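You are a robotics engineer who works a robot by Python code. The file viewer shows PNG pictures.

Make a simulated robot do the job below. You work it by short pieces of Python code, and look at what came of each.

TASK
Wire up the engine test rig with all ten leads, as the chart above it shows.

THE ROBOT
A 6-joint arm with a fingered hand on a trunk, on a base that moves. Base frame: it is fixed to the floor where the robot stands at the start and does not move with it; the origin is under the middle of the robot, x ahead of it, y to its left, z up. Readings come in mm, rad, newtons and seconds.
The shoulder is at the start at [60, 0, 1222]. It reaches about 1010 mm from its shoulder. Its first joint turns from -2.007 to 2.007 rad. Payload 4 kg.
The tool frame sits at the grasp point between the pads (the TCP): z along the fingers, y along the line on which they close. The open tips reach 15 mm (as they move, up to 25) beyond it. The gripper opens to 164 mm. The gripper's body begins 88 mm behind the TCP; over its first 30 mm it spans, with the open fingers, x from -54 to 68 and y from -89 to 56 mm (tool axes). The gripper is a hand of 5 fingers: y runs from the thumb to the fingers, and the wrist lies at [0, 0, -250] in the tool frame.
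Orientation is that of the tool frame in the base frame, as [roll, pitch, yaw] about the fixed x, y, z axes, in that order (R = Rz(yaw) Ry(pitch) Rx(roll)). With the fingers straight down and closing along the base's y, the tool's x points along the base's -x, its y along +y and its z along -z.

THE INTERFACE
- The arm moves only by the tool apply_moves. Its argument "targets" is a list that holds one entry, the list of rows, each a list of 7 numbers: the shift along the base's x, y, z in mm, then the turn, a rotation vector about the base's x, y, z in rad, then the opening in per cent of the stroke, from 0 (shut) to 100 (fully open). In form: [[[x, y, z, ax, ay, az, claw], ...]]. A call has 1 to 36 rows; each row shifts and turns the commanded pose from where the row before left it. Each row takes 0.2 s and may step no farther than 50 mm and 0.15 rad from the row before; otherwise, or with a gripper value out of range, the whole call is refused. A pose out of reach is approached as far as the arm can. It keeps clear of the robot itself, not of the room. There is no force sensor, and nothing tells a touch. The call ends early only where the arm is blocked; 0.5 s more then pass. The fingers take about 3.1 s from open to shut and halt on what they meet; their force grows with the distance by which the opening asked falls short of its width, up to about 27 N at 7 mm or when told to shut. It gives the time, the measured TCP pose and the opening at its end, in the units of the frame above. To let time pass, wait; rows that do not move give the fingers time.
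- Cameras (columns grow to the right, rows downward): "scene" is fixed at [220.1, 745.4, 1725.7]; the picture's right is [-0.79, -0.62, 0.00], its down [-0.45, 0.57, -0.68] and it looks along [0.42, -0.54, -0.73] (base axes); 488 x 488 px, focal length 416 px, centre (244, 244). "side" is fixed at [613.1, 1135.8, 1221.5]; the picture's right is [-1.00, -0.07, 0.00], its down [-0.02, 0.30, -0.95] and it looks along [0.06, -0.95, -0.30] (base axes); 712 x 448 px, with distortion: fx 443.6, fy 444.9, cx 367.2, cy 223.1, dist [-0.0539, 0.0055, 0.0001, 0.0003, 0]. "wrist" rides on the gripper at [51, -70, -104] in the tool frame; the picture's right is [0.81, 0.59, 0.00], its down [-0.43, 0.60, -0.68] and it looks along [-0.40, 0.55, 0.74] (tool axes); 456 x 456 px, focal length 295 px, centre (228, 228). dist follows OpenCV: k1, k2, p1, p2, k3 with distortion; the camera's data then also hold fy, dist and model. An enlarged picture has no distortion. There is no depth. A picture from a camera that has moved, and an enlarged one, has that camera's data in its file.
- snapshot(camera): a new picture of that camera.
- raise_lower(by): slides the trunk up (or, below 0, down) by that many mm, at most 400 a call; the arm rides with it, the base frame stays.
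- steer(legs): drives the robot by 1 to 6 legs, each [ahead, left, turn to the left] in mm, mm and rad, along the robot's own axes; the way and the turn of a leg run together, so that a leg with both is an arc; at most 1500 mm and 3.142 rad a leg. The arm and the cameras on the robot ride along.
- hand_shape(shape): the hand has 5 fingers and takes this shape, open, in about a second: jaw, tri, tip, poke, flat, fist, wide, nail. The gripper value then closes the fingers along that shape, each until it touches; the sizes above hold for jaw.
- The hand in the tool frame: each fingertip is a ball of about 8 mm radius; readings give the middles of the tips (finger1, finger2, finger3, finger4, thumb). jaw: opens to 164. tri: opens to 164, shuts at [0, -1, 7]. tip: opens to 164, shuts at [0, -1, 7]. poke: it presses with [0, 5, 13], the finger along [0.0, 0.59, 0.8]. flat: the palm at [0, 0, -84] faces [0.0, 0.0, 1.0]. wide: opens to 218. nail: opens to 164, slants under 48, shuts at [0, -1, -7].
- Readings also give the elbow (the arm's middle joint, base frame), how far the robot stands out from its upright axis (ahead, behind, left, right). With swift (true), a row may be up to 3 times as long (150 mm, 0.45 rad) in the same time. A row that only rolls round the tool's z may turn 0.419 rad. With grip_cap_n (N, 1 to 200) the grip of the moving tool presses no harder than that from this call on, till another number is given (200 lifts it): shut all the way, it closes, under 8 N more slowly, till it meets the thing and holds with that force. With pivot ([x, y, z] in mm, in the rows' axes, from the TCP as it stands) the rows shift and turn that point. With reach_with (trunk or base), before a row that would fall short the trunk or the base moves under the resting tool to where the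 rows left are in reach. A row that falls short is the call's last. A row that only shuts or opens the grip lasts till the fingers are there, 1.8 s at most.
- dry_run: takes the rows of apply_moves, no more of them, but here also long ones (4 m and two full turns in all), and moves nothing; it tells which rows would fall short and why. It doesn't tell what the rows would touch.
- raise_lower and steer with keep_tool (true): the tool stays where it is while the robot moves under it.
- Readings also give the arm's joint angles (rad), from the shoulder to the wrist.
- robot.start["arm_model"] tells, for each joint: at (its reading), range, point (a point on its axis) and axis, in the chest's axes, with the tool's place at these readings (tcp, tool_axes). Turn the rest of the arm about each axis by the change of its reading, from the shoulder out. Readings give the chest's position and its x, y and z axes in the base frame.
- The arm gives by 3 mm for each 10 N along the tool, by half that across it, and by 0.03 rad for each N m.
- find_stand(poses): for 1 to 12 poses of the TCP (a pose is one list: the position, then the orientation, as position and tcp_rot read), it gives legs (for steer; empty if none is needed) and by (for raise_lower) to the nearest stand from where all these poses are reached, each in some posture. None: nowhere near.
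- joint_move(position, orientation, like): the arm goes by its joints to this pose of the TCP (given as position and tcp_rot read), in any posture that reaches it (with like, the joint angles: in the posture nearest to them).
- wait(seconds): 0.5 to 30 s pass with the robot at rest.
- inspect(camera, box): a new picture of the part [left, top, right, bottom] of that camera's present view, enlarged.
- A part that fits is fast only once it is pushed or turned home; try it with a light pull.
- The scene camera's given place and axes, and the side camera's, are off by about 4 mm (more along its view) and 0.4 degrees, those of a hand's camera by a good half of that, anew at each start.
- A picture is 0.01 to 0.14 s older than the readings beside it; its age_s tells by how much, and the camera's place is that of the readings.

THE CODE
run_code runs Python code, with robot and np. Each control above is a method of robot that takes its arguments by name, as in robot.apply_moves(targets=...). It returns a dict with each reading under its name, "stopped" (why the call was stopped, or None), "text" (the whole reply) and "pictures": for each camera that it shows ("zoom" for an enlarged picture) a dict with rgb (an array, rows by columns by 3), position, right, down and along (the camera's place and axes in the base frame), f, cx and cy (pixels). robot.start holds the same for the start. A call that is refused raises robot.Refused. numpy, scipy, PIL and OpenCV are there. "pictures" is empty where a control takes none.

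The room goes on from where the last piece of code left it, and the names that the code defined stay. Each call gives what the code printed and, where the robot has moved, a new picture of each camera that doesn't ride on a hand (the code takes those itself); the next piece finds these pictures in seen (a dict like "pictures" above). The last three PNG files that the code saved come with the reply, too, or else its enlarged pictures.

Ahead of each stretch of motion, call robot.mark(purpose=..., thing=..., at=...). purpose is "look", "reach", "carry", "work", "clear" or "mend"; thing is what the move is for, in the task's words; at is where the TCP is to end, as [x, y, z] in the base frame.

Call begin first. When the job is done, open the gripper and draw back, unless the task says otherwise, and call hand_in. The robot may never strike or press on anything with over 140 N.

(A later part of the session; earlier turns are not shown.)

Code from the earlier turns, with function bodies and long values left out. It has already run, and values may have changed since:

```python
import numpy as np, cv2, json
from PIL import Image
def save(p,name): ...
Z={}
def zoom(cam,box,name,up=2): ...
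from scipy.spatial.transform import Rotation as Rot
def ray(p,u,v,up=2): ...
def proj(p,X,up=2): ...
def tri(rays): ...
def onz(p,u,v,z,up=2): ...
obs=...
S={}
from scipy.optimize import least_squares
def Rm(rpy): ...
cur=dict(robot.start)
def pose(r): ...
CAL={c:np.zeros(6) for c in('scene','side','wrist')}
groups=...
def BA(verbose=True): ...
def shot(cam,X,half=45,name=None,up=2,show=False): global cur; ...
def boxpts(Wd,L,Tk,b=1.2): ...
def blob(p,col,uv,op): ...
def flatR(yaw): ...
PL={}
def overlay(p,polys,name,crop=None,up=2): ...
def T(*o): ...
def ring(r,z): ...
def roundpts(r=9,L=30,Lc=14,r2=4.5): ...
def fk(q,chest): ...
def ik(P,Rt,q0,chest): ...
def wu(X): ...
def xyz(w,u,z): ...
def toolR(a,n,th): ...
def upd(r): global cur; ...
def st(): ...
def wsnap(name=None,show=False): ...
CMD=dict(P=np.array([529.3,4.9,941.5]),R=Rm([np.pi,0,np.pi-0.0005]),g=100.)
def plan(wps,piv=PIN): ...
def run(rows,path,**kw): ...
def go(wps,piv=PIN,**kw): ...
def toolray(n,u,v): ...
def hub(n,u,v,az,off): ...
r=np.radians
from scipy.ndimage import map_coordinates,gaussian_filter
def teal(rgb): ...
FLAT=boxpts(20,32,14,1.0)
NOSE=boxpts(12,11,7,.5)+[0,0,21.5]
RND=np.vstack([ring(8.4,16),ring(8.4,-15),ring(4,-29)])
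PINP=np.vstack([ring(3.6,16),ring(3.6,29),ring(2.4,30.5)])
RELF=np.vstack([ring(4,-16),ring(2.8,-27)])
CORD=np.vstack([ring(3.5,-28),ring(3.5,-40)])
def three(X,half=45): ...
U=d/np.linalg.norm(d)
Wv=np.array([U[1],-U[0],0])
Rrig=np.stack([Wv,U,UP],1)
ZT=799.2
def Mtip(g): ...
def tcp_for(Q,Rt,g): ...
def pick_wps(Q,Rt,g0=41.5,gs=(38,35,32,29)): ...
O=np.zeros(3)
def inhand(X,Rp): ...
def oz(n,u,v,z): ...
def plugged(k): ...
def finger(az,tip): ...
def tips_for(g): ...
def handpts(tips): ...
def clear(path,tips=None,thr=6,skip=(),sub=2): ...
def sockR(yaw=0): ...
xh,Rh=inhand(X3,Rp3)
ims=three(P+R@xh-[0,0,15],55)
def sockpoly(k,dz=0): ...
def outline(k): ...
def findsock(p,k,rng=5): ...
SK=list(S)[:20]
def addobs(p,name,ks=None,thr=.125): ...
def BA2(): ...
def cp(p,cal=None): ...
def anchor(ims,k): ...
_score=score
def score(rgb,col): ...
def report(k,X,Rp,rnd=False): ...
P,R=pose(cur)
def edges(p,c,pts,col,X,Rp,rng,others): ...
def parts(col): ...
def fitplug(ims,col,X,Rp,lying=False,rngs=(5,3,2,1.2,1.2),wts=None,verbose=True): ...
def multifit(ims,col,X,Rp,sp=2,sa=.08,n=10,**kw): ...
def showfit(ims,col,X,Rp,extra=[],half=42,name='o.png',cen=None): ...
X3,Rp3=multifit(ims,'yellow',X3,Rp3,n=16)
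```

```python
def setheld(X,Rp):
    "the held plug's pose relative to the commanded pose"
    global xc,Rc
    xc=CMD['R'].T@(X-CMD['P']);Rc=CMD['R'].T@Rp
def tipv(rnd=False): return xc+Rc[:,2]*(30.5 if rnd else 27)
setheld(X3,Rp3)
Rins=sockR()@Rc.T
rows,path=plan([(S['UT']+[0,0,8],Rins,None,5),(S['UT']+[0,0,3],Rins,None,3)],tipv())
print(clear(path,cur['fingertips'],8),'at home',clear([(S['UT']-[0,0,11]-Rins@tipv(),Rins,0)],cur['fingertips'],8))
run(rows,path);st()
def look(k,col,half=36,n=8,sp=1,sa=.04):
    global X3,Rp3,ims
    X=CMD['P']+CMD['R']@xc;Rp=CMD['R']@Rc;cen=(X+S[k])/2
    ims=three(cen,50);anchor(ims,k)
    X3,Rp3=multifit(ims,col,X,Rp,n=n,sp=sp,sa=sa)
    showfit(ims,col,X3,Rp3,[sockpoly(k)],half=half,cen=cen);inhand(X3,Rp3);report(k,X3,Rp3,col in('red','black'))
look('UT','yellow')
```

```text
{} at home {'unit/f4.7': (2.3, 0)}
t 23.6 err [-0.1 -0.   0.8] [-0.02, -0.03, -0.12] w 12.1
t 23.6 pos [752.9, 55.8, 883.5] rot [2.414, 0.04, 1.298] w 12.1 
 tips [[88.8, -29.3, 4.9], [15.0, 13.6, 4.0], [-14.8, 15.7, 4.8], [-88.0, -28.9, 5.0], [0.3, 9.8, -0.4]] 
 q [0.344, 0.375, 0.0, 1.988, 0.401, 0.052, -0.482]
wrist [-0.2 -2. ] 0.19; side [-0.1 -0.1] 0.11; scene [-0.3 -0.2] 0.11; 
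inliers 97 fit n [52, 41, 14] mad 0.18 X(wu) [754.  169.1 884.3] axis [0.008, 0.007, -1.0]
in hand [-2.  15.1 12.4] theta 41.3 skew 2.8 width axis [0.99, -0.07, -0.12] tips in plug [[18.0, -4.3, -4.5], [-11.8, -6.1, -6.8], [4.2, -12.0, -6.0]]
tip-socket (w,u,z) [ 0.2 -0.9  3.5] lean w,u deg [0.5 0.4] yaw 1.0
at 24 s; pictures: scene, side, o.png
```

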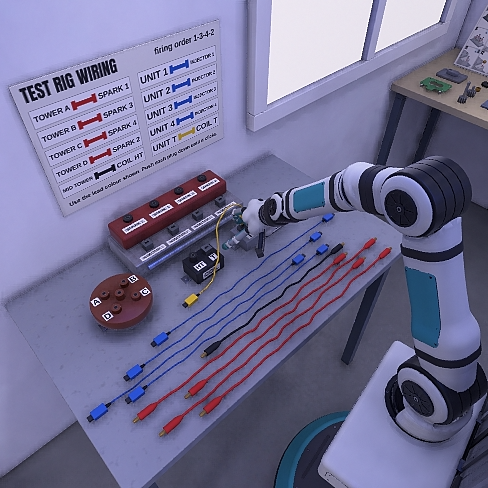

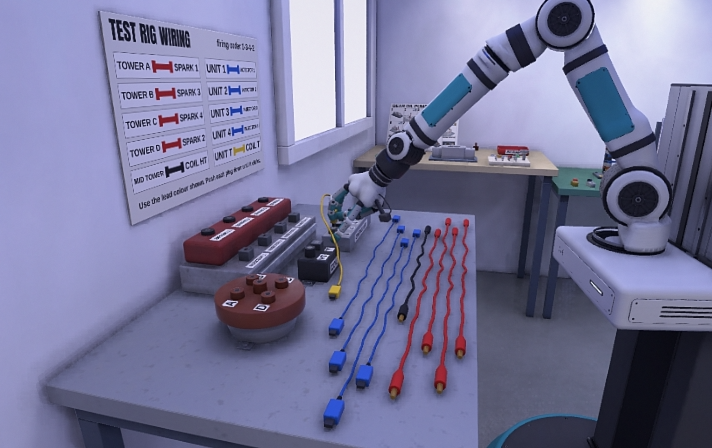

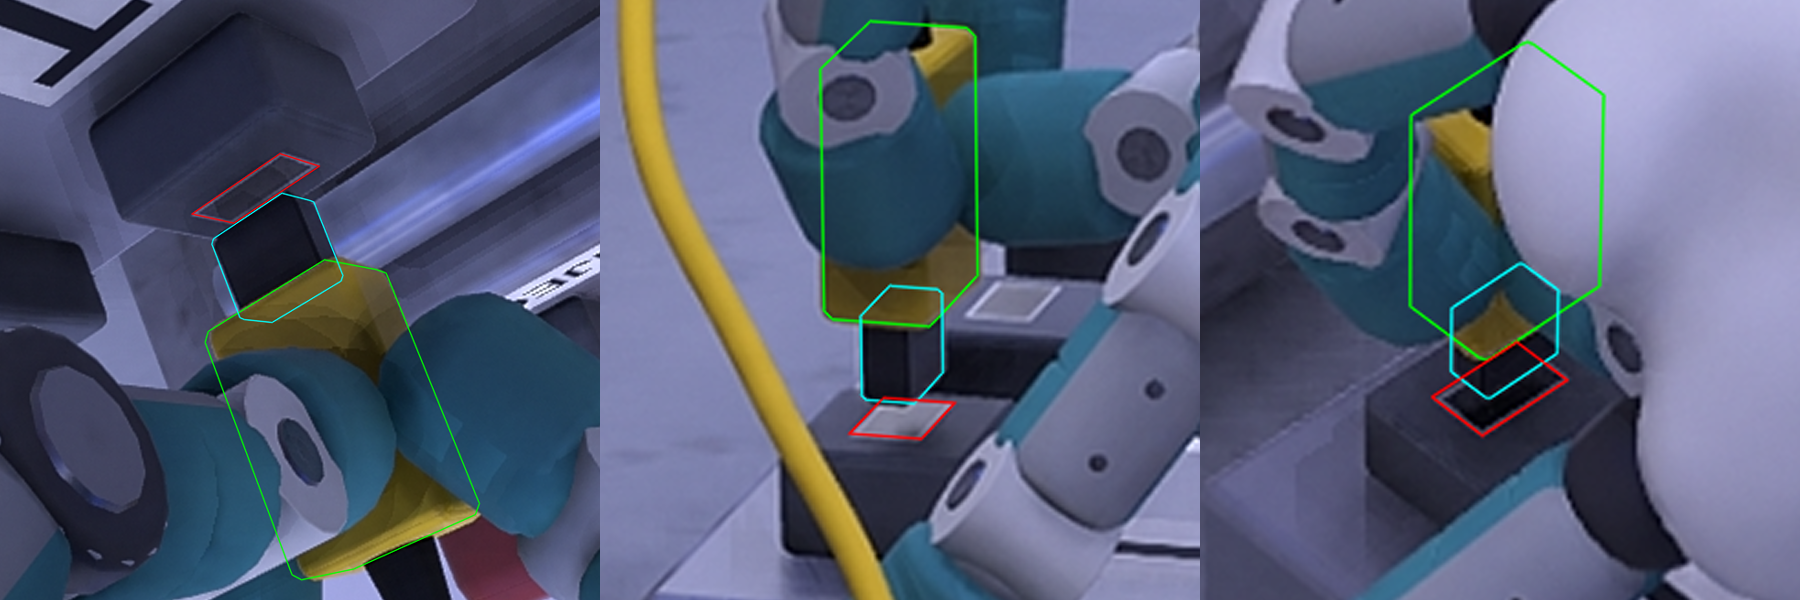

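```python
setheld(X3,Rp3)
robot.mark(purpose='work',thing='push yellow plug into UNIT T',at=(S['UT']-[0,0,11]-CMD['R']@tipv()).round(0).tolist())
go([(S['UT']+[0,0,1.5],None,None,3),(S['UT']-[0,0,11.5],None,None,2.5)],tipv());st()
look('UT','yellow',sp=2)
```

```text
t 25.5 err [-0.3  0.2  4.4] [0.0, -0.16, -0.29] w 12.5
t 25.5 pos [752.7, 57.0, 872.1] rot [2.412, 0.039, 1.295] w 12.5 
 tips [[88.8, -29.3, 4.9], [15.0, 13.6, 4.0], [-15.3, 17.4, 5.0], [-88.0, -28.9, 5.0], [0.0, 12.0, -1.7]] 
 q [0.34, 0.398, 0.0, 1.988, 0.618, 0.028, -0.693]
wrist [ 0.5 -1.6] 0.12; side [-0.4  0.2] 0.11; scene no socket; 
inliers 51 fit n [31, 22, 15] mad 0.17 X(wu) [751.3 171.1 876.2] axis [0.227, -0.1, -0.969]
in hand [-1.4 15.5  8.4] theta 28.1 skew -2.0 width axis [0.99, -0.11, -0.02] tips in plug [[16.6, -1.9, -3.6], [-13.9, -1.4, -3.5], [2.0, -7.6, -7.4]]
tip-socket (w,u,z) [ 3.4 -1.7 -3.8] lean w,u deg [13.  -5.7] yaw 0.3
at 25 s; pictures: scene, side, o.png
```

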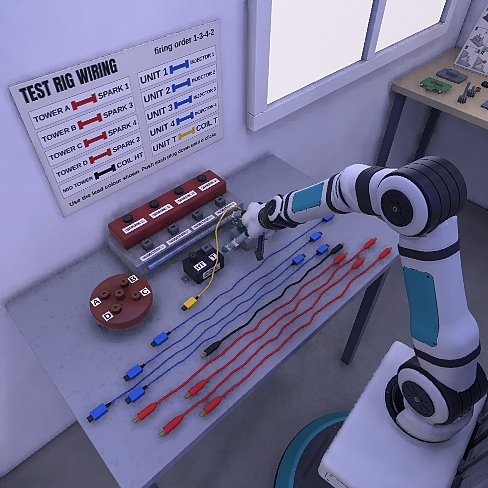

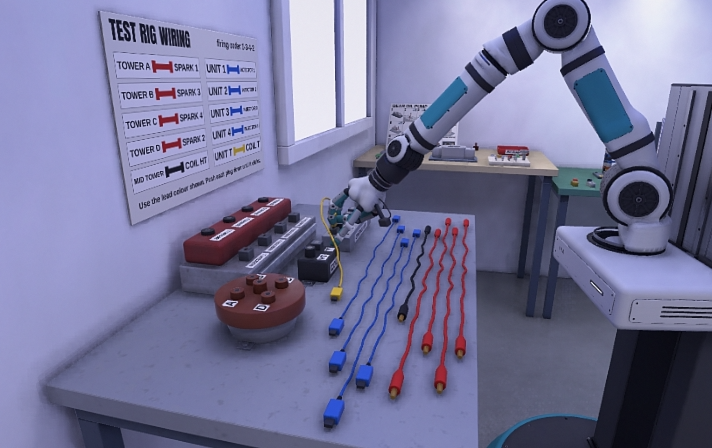

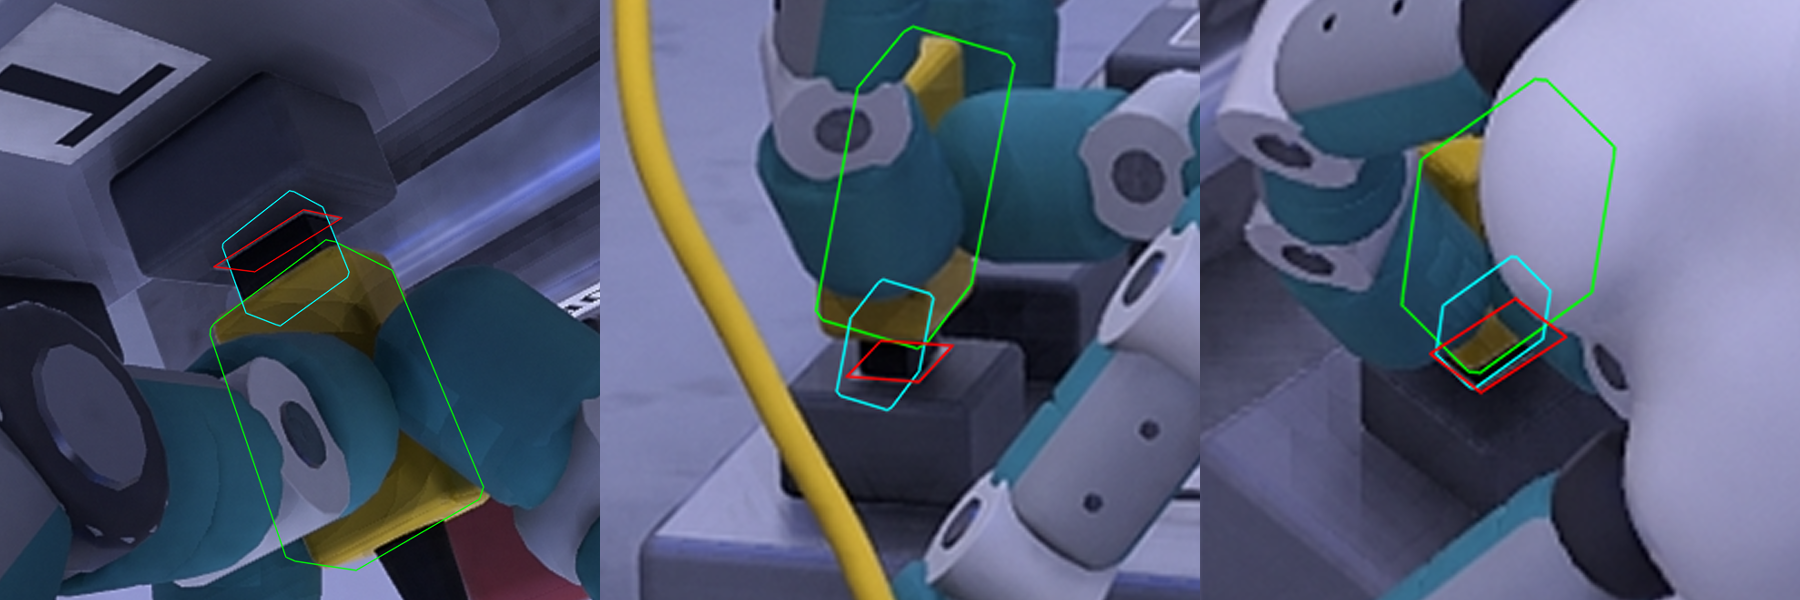

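```python
def gap(k,col,half=30,yaw=0):
    "the gap between the plug's front face and the socket's top, if the plug stands in the socket"
    global ims
    ims=three(S[k]+[0,0,14],45);anchor(ims[:1],k);Rp=sockR(yaw);pts,cc,oth=parts(col)[0];out=[]
    gs=np.arange(-3,14,.5)
    for p in ims:
        c=cp(p);sc=np.array([len(edges(p,c,pts,cc,S[k]+[0,0,16+g],Rp,.6,[])) for g in gs]);out.append(sc)
    tot=gaussian_filter(np.sum(out,0).astype(float),1);g=gs[np.argmax(tot)]
    print('gap',g,'per cam',[(float(gs[np.argmax(gaussian_filter(s.astype(float),1))]),int(s.max())) for s in out])
    Image.fromarray(np.hstack([overlay(p,[(pts@Rp.T+S[k]+[0,0,16],(0,255,0))],None,(S[k]+[0,0,12],half)) for p in ims])).save('o.png');return g
go([(S['UT']-[0,0,16.5],None,None,1.7)],tipv(),grip_cap_n=22);st()
gap('UT','yellow')
```

```text
t 26.5 err [-1.3 -0.3  3.2] [-0.19, 0.02, -0.35] w 12.2
t 26.5 pos [751.7, 56.5, 865.9] rot [2.414, 0.043, 1.294] w 12.2 
 tips [[88.8, -29.3, 4.9], [14.3, 9.6, 2.6], [-15.0, 13.2, 3.8], [-89.3, -27.9, 5.1], [0.0, 17.1, -7.6]] 
 q [0.339, 0.408, 0.0, 1.991, 0.705, 0.017, -0.778]
wrist [ 0.  -2.4] 0.12; 
gap 6.5 per cam [(6.5, 33), (5.0, 8), (-3.0, 0)]
at 27 s; pictures: scene, side, o.png
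```

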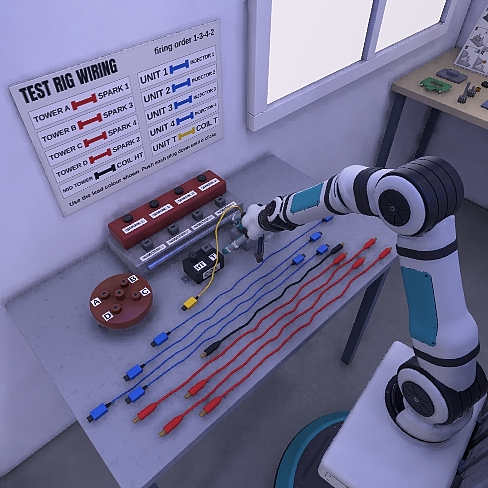

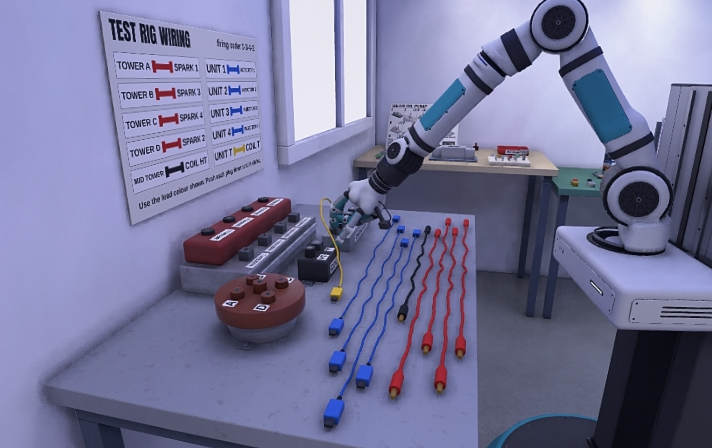

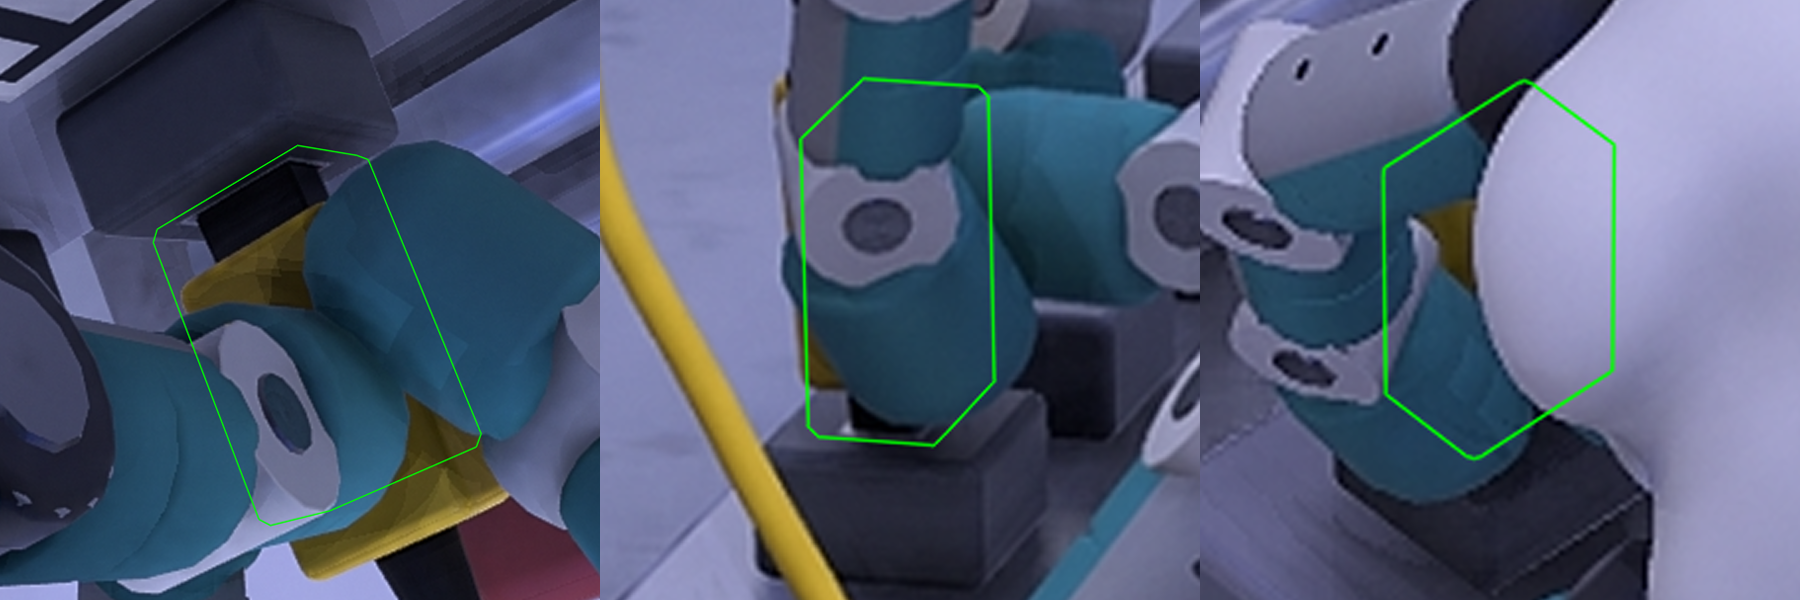

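```python
P,R=pose(cur);t=np.array(cur['fingertips']);print([(wu(P+R@x)-wu(S['UT'])).round(1) for x in t])
Rk=CMD['R'];M11=np.array([0,13.8,5.5]);Q0=CMD['P']+Rk@M11
top=S['UT']+[0,0,32+5.5]
wps=[(CMD['P']+[0,0,2]-1*Wv,Rk,11,10),(CMD['P']+[0,0,3]-4*Wv,Rk,11,3),(CMD['P']+[0,0,4]-12*Wv,Rk,11,4),
 (tcp_for(top+[0,0,8]-20*Wv,Rk,14),Rk,14,12),(tcp_for(top+[0,0,14]-12*Wv,Rk,22),Rk,22,8),(tcp_for(top+[0,0,13],Rk,22),Rk,22,6)]
rows,path=plan(wps,O);print(len(rows),clear(path,None,4))
run(rows,path);st()
P,R=pose(cur);t=np.array(cur['fingertips']);print([(wu(P+R@x)-wu(S['UT'])).round(1) for x in t])
gap('UT','yellow',half=45)
```

```text
[array([-28.6,  92.9, -14.8]), array([-9.9, 16.9, 15.9]), array([-10. , -12.5,  18.7]), array([-48.5, -83.8,  -6.4]), array([-12.8,   3.4,  29.1])]
13 {'coil/f1.7': (-10.4, 0), 'unit/f5.7': (1.2, 0)}
t 29.7 err [0.7 0.2 0.4] [0.23, 0.02, -0.07] w 36.6
t 29.7 pos [752.1, 55.1, 896.2] rot [2.416, 0.036, 1.299] w 36.6 
 tips [[112.5, -36.7, -10.2], [15.1, 21.2, 6.0], [-15.0, 20.7, 7.1], [-110.2, -34.8, -8.5], [-0.1, -26.2, 6.4]] 
 q [0.347, 0.349, 0.0, 1.983, 0.283, 0.087, -0.363]
[array([-41.1, 117.3,  21.6]), array([ 1.6, 15.4, 51.4]), array([ -1.5, -14.6,  51.4]), array([ -64. , -104.1,   29.6]), array([-35.2,   3.2,  20.2])]
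wrist [ 0.7 -1.6] 0.11; 
gap 5.5 per cam [(6.0, 28), (5.0, 14), (4.5, 13)]
at 30 s; pictures: scene, side, o.png
```

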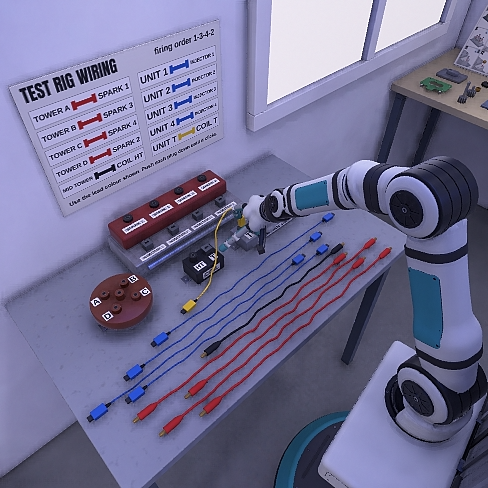

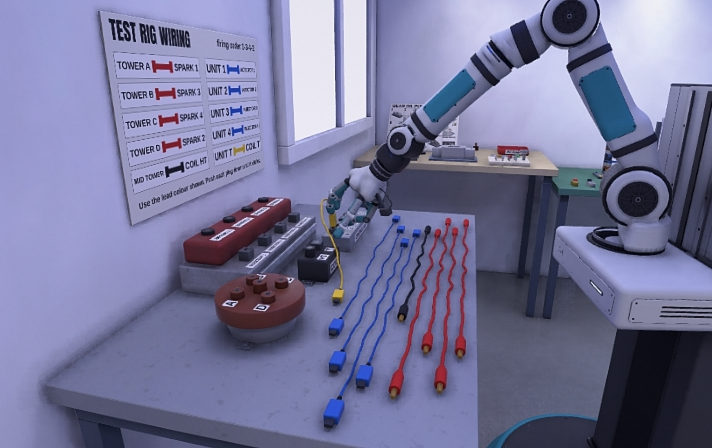

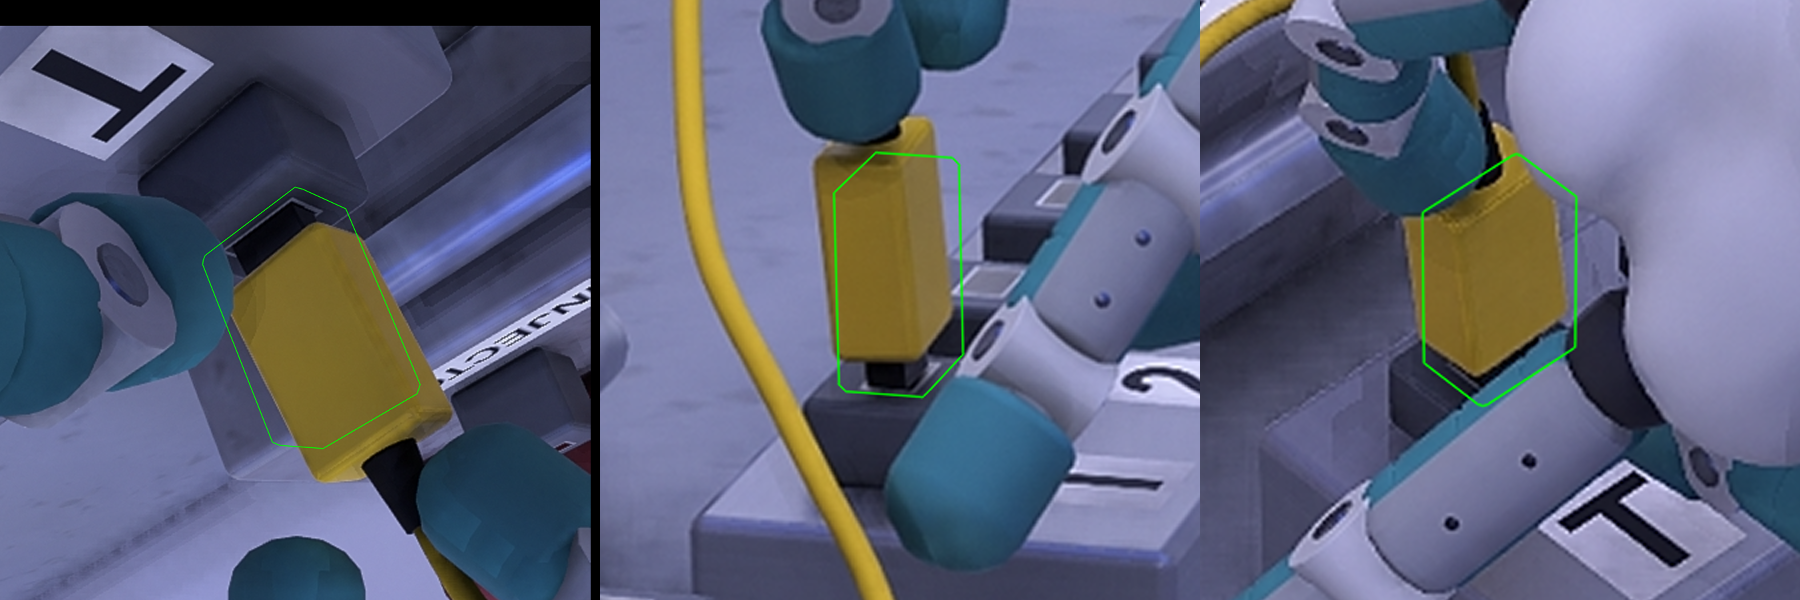

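```python
go([(tcp_for(top+[0,0,11]+1*U,Rk,16),Rk,16,6),(tcp_for(top+[0,0,8],Rk,16),Rk,16,3),(tcp_for(top+[0,0,-3],Rk,16),Rk,16,2)],O);st()
P,R=pose(cur);t=np.array(cur['fingertips']);print([(wu(P+R@x)-wu(S['UT'])).round(1) for x in t])
gap('UT','yellow',half=40)
```

```text
t 31.9 err [-0.  -2.   4.3] [-0.07, -0.43, -0.34] w 27.1
t 31.9 pos [754.3, 52.2, 886.7] rot [2.407, 0.039, 1.294] w 27.1 
 tips [[113.5, -37.1, -10.9], [14.0, 17.8, 6.8], [-14.8, 20.5, 8.2], [-113.4, -36.3, -11.2], [-0.6, -21.0, 7.2]] 
 q [0.346, 0.375, 0.0, 1.979, 0.37, 0.056, -0.449]
[array([-38.4, 115.9,  11.7]), array([ 2.1, 11.8, 39.2]), array([  1.6, -17.1,  41.1]), array([ -65. , -109.3,   21.3]), array([-28.1,  -0.3,  13.5])]
wrist [ 0.6 -2.2] 0.11; 
gap 5.5 per cam [(5.0, 16), (5.5, 41), (5.5, 24)]
at 32 s; pictures: scene, side, o.png
```

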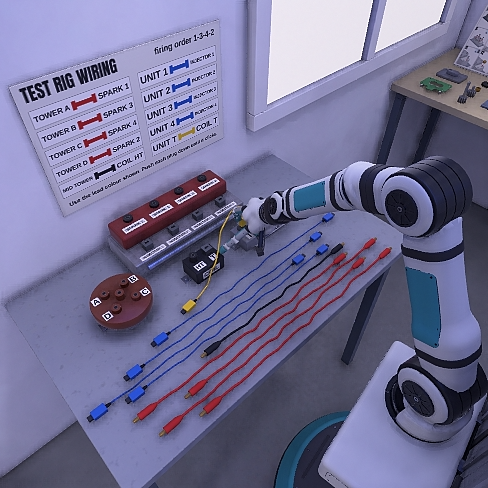

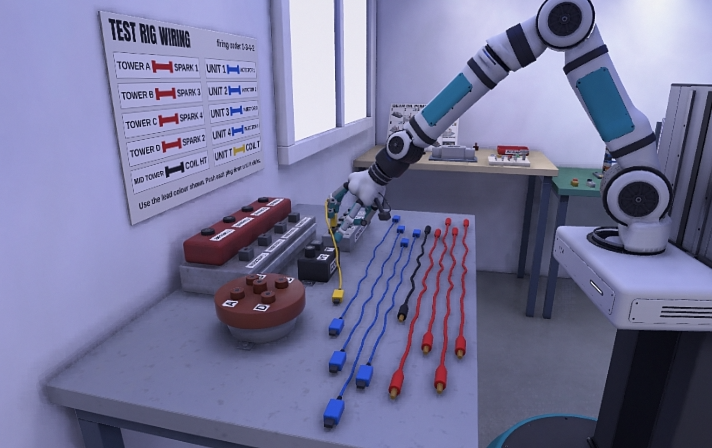

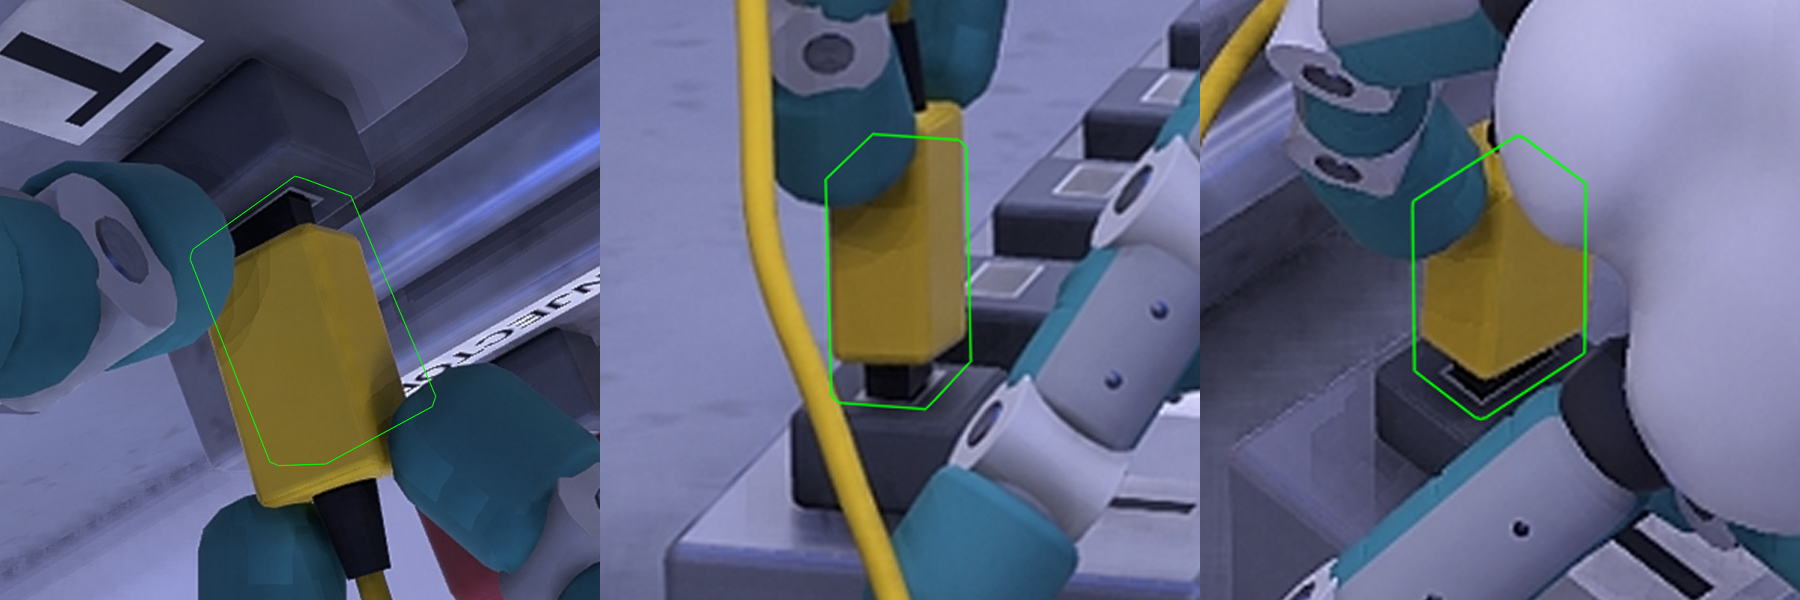

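```python
def tipsrel(k):
    P,R=pose(cur);print('tips rel',[(wu(P+R@np.array(x))-wu(S[k])).round(1).tolist() for x in cur['fingertips']])
go([(tcp_for(top+[0,0,11]+1.5*U,Rk,16),Rk,16,5),(tcp_for(top+[0,0,11]+1.5*U,Rk,10),Rk,8,5),(None,None,8,5)],O,grip_cap_n=8);st();tipsrel('UT')
gap('UT','yellow',half=40)
```

```text
t 33.5 err [-1.6 -0.4  1.3] [0.18, 0.03, -0.13] w 18.5
t 33.5 pos [755.9, 54.6, 900.3] rot [2.416, 0.037, 1.298] w 18.5 
 tips [[112.0, -37.1, -9.8], [10.5, 13.6, 6.6], [-10.4, 14.0, 6.1], [-110.8, -35.8, -9.3], [0.7, -14.1, 4.5]] 
 q [0.344, 0.356, 0.0, 1.962, 0.216, 0.099, -0.291]
tips rel [[-37.3, 116.9, 25.1], [-0.4, 11.3, 50.2], [-2.8, -9.4, 51.6], [-61.6, -104.4, 33.8], [-23.5, 3.5, 33.8]]
wrist [ 0.1 -2. ] 0.14; 
gap 4.5 per cam [(4.5, 46), (13.5, 5), (6.0, 2)]
at 34 s; pictures: scene, side, o.png
```

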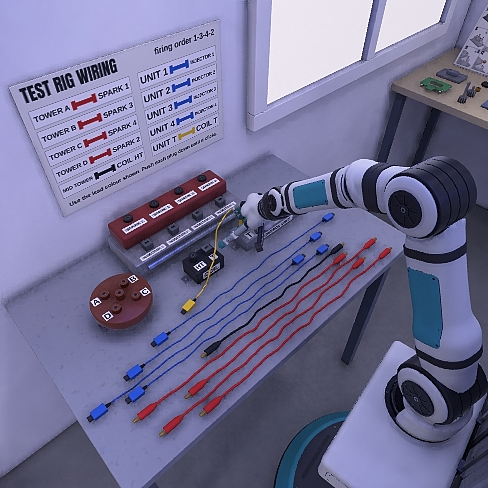

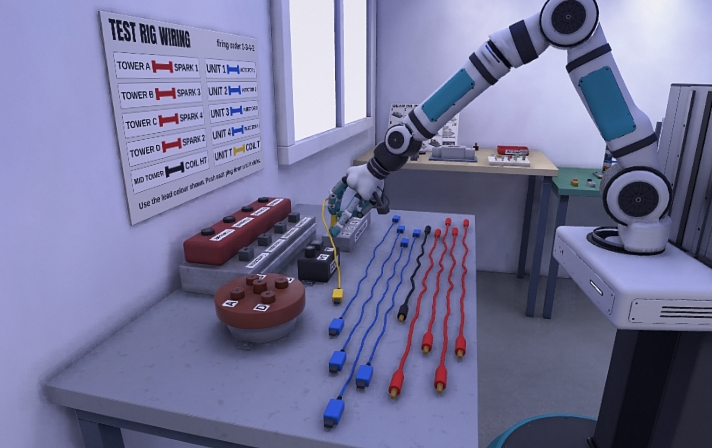

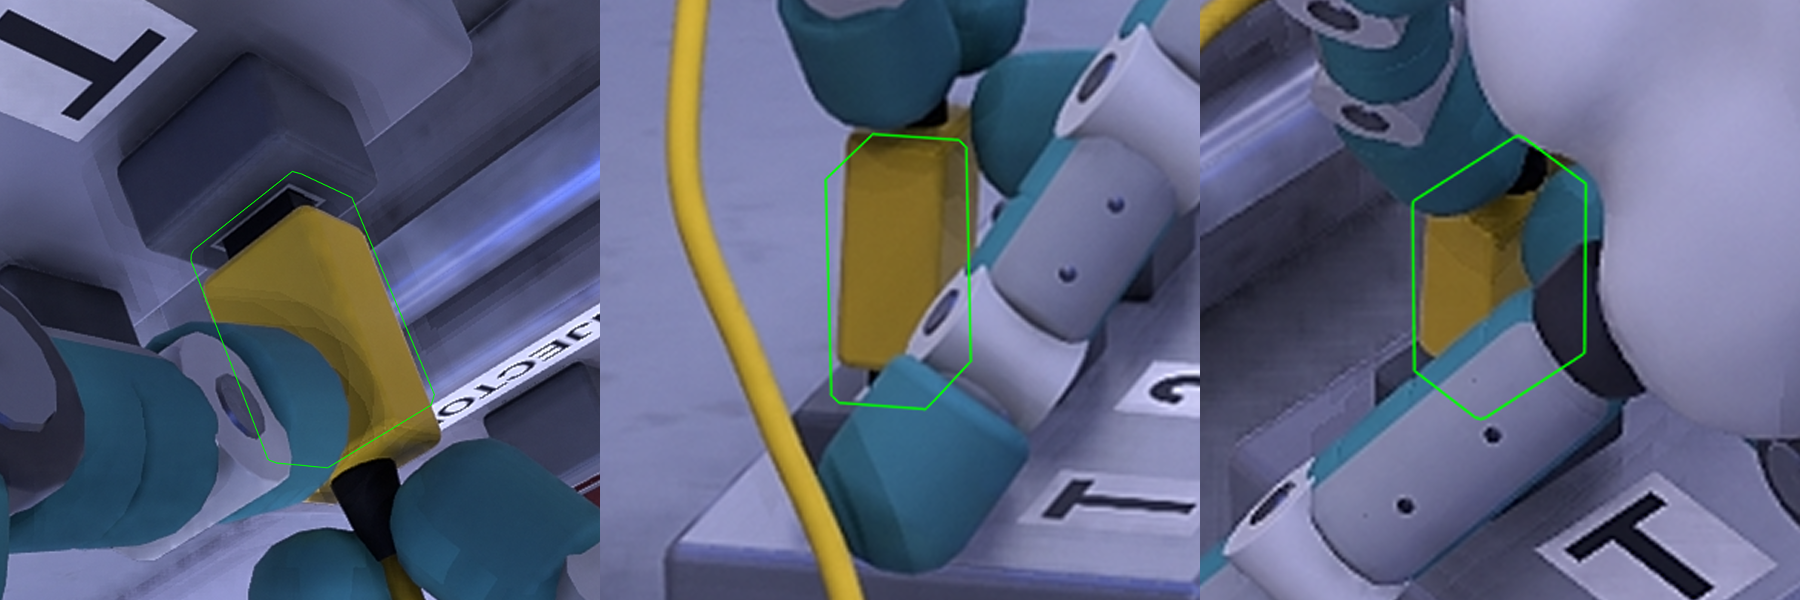

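```python
go([(tcp_for(top+[0,0,8]+.5*U+2.5*Wv,Rk,10),Rk,8,3),(tcp_for(top+[0,0,-4]+.5*U+2.5*Wv,Rk,10),Rk,8,2.5)],O);st();tipsrel('UT')
gap('UT','yellow',half=40)
```

```text
t 35.9 err [-1.2  1.3  8.5] [-0.05, -0.97, -0.26] w 13.9
t 35.9 pos [758.6, 54.9, 892.5] rot [2.398, 0.036, 1.295] w 13.9 
 tips [[111.7, -36.9, -11.0], [10.6, 15.8, 8.6], [-9.8, 13.5, 8.0], [-112.9, -37.3, -11.2], [0.0, -15.3, 6.2]] 
 q [0.342, 0.377, 0.0, 1.963, 0.319, 0.063, -0.393]
tips rel [[-34.7, 117.4, 17.8], [5.2, 11.7, 42.7], [0.7, -8.3, 42.3], [-61.6, -105.4, 25.8], [-20.5, 3.4, 23.8]]
wrist [ 0.8 -2.1] 0.17; 
gap 4.5 per cam [(5.0, 44), (4.0, 10), (4.5, 12)]
at 36 s; pictures: scene, side, o.png
```

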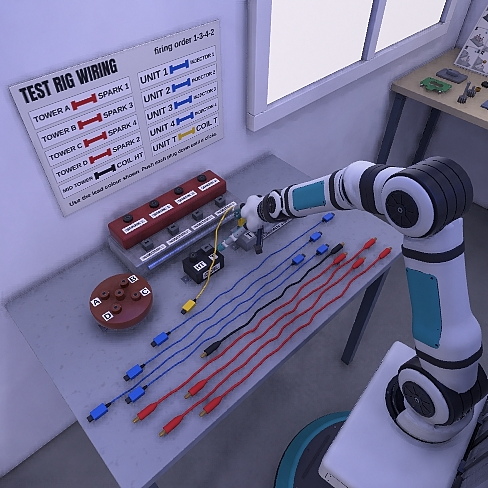

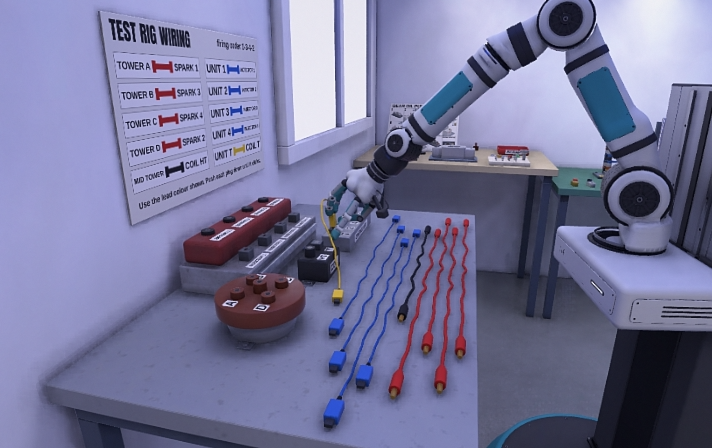

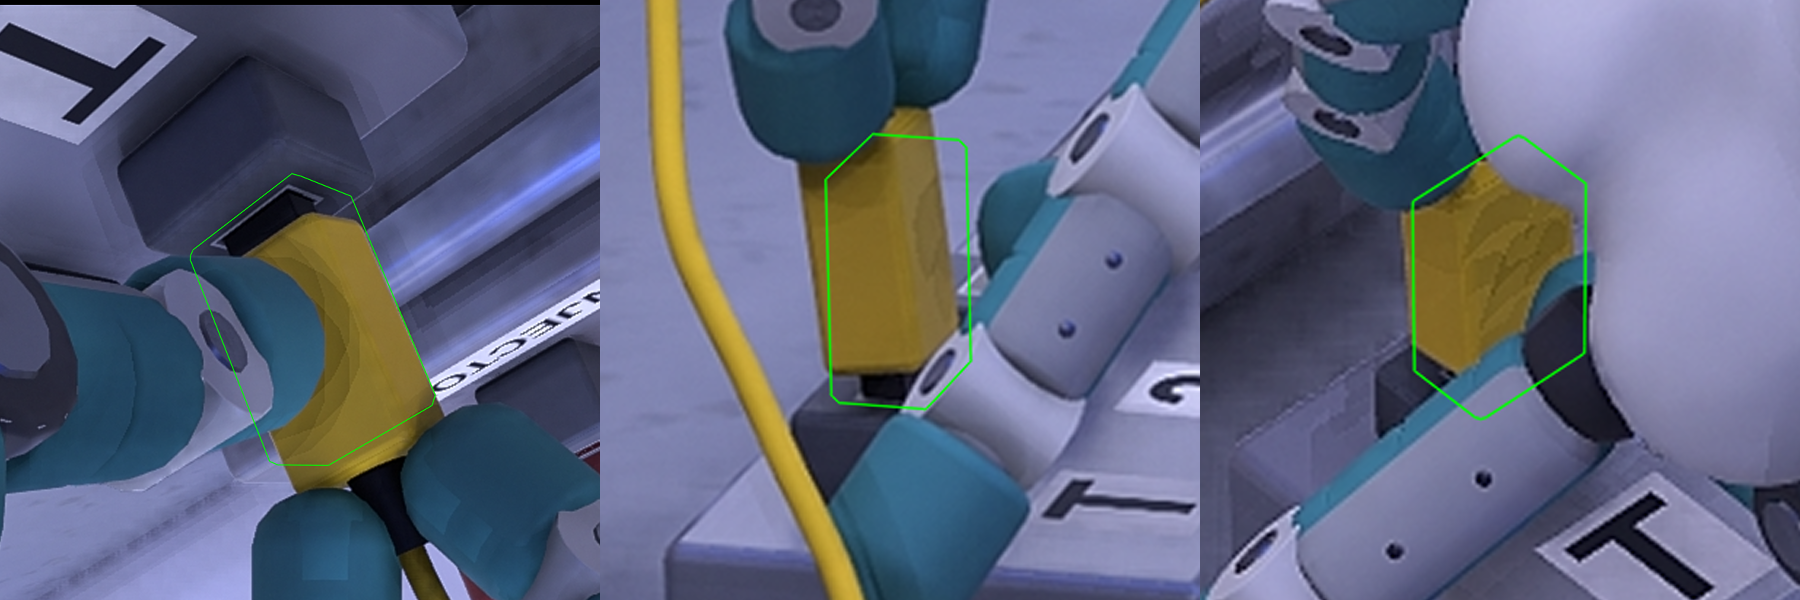

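```python
go([(CMD['P']-4*Wv-.5*U,None,None,1)],O);st();tipsrel('UT')
gap('UT','yellow',half=40)
Xf,Rf=multifit(ims,'yellow',S['UT']+[0,0,20],sockR());report('UT',Xf,Rf)
```

```text
t 37.4 err [1.2 1.  8.5] [-0.03, -0.92, -0.32] w 14.0
t 37.4 pos [756.9, 54.7, 892.5] rot [2.399, 0.036, 1.294] w 14.0 
 tips [[111.7, -36.9, -11.0], [11.4, 11.6, 7.7], [-8.9, 11.1, 5.7], [-112.9, -37.3, -11.2], [0.0, -15.3, 6.2]] 
 q [0.342, 0.372, 0.0, 1.972, 0.358, 0.058, -0.429]
tips rel [[-36.3, 117.0, 17.8], [-0.1, 12.4, 40.5], [-4.2, -7.5, 42.3], [-63.4, -105.8, 25.8], [-22.2, 3.0, 23.8]]
wrist no socket; 
gap -2.5 per cam [(-2.5, 51), (-0.5, 43), (0.0, 26)]
inliers 111 fit n [34, 59, 27] mad 0.08 X(wu) [754.3 169.9 869.5] axis [-0.003, -0.001, -1.0]
tip-socket (w,u,z) [  0.2  -0.3 -11.3] lean w,u deg [-0.2 -0. ] yaw 4.5
at 37 s; pictures: scene, side, o.png
```

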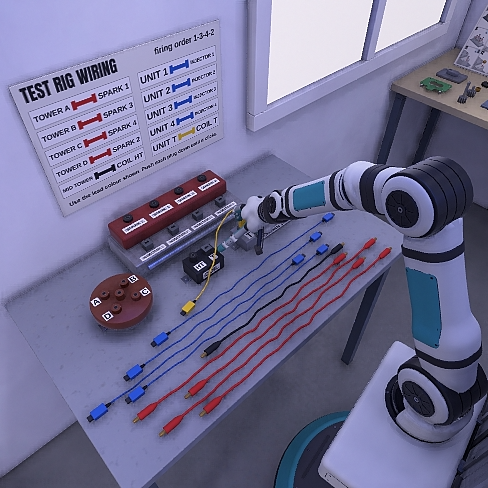

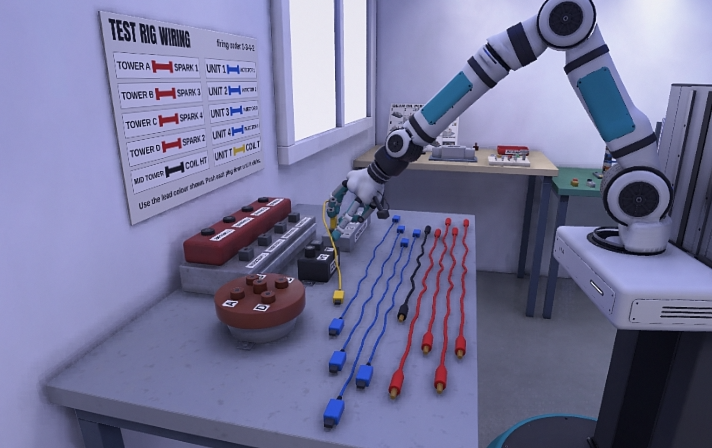

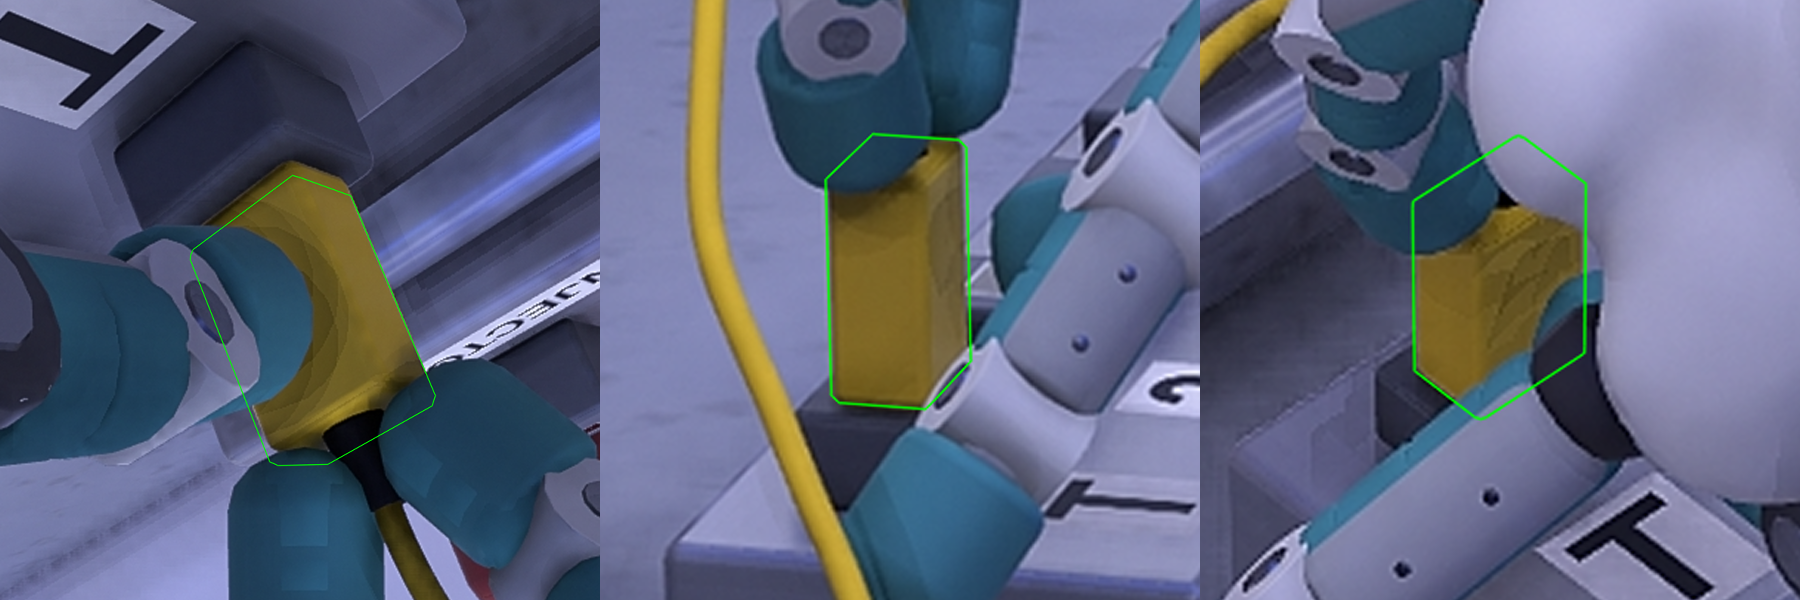

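```python
plugged('UT')
def findlying(col,X0,yaw0,cams=('side','scene'),half=50,n=10,sp=4,show=True):
    global ims
    ims=[shot(c,X0,half) for c in cams]
    X,Rp=multifit(ims,col,X0,flatR(yaw0),sp=sp,sa=.2,n=n,lying=1)
    if show: showfit(ims,col,X,Rp,half=half)
    a=Rp[:,2];return X,np.arctan2(a[1],a[0])
sc=dict(seen['scene']);sc['cam']='scene'
def px(u,v,z=807): return onz(cp(Z['scene0']),u,v,z,1)
X0=px(188.5,305.5);print(wu(X0))
PL['Yl']=findlying('yellow',X0,1.41,half=60);print(np.degrees(PL['Yl'][1]))
zoom('scene',[150,190,290,330],'s_now')
```

```text
[665.7 447.1 807. ]
inliers 184 fit n [79, 113] mad 0.17 X(wu) [660.8 450.6 805.9] axis [-0.208, 0.978, 0.017]
92.9882774043333
at 37 s; pictures: o.png, s_now.png
```

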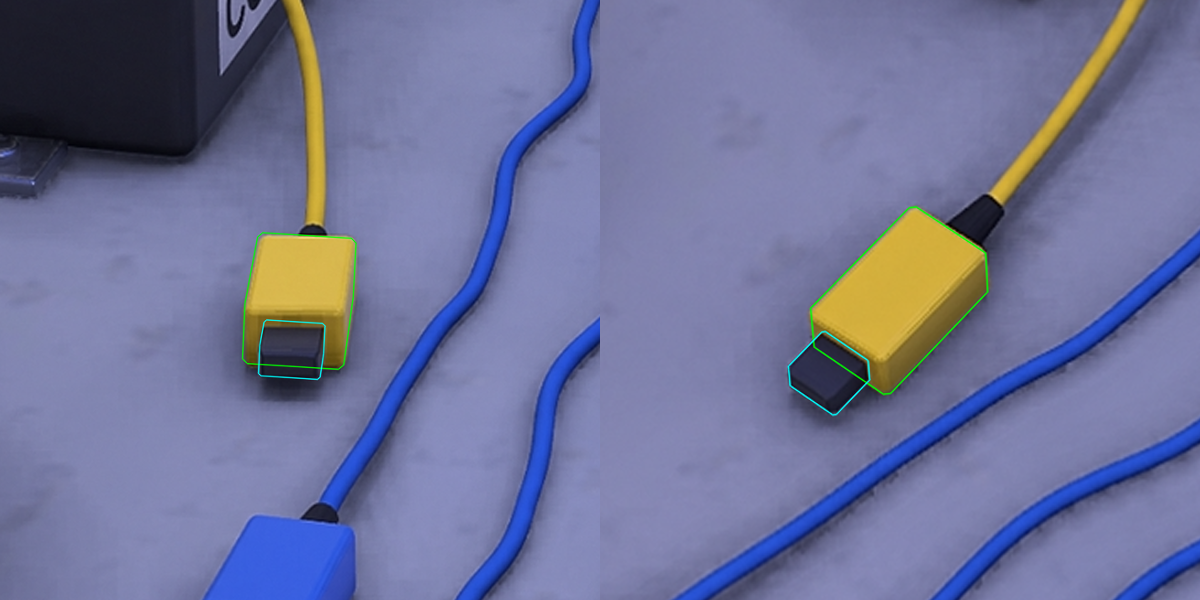

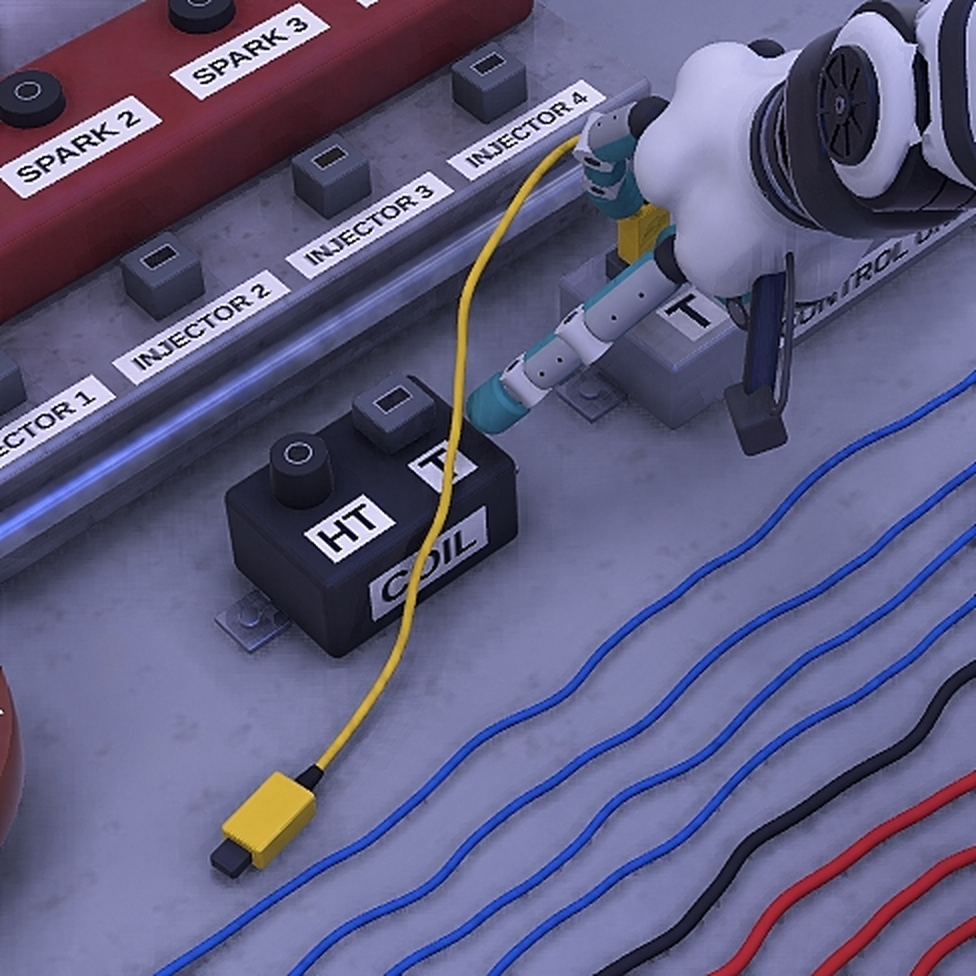

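```python
def pickpose(key,dyaw=0,th=39,back=6,h=8.5):
    X,yaw=PL[key];Rg=flatR(yaw+r(dyaw));Rt=toolR(Rg[:,2],Rg[:,1],r(th));Q=X-flatR(yaw)[:,2]*back;Q[2]=ZT+h;return Q,Rt
for th_ in(37,42,47):
    for dy in(0,-8,-14,-20):
        Q,Rt=pickpose('Yl',dy,th_)
        print(th_,dy,clear([(tcp_for(Q,Rt,g),Rt,g) for g in(40,28)]+[(tcp_for(Q,Rt,28),Rt,12)],None,8,skip=('table',),sub=1))
```

```text
37 0 {'coil/f2.1': (-10.3, 1), 'coil/palm': (0.9, 2), 'dist/f1.7': (-3.6, 0)}
37 -8 {'coil/f2.2': (-5.2, 0)}
37 -14 {'coil/f2.3': (-1.6, 0)}
37 -20 {'coil/f2.3': (1.7, 0)}
42 0 {'coil/f2.1': (-8.6, 1), 'dist/f1.7': (-8.8, 0)}
42 -8 {'coil/f2.2': (-3.7, 0), 'dist/f1.7': (4.7, 0)}
42 -14 {'coil/f2.3': (-0.6, 0)}
42 -20 {'coil/f2.3': (1.9, 0)}
47 0 {'coil/f2.1': (-2.5, 1), 'dist/f1.7': (-12.0, 0)}
47 -8 {'coil/f2.2': (-1.7, 1), 'dist/f1.7': (-0.6, 0)}
47 -14 {'coil/f2.3': (0.8, 0)}
47 -20 {'coil/f2.3': (2.3, 0)}
at 37 s; pictures: none, as the robot has not moved
```

```python
robot.mark(purpose='clear',thing='yellow plug in UNIT T',at=(CMD['P']+[0,0,45]-45*Wv).round(0).tolist())
P0=CMD['P'].copy()
go([(P0+[0,0,13],None,None,6),(P0+[0,0,19],None,26,6),(P0+[0,0,30]-20*Wv,None,36,14),(P0+[0,0,55]-60*Wv,None,40,25)],O,grip_cap_n=200)
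gap('UT','yellow',half=40)
Xf,Rf=multifit(ims[1:],'yellow',S['UT']+[0,0,16],sockR(),n=3);report('UT',Xf,Rf)
PL['Yl']=findlying('yellow',*PL['Yl'],show=False,n=4);print(np.degrees(PL['Yl'][1]))
Q,Rt=pickpose('Yl',-13,42,5)
rows,path=plan([(Q+[0,0,95]-25*Wv-40*U,Rt,40,30),(Q+[0,0,40],Rt,40,25)],Mtip(40));print(len(rows),clear(path,None,15),robot.dry_run(targets=[rows])['text'][:60])
```

```text
t 39.5 err [0.5 1.4 1.2] [0.2, -0.09, -0.12] w 52.3
wrist no socket; 
gap 0.0 per cam [(-1.5, 60), (0.0, 65), (0.5, 69)]
inliers 150 fit n [79, 75] mad 0.09 X(wu) [754.6 170.2 870. ] axis [-0.024, -0.0, -1.0]
tip-socket (w,u,z) [ -0.1   0.1 -10.8] lean w,u deg [-1.4 -0. ] yaw 3.6
inliers 185 fit n [80, 113] mad 0.18 X(wu) [660.8 450.6 805.9] axis [-0.209, 0.978, 0.015]
93.02297346288186
19 {'coil/f2.3': (9.2, 18)} every row is in reach
fingertips at the last pose, as now be
at 40 s; pictures: scene, side, o.png
```

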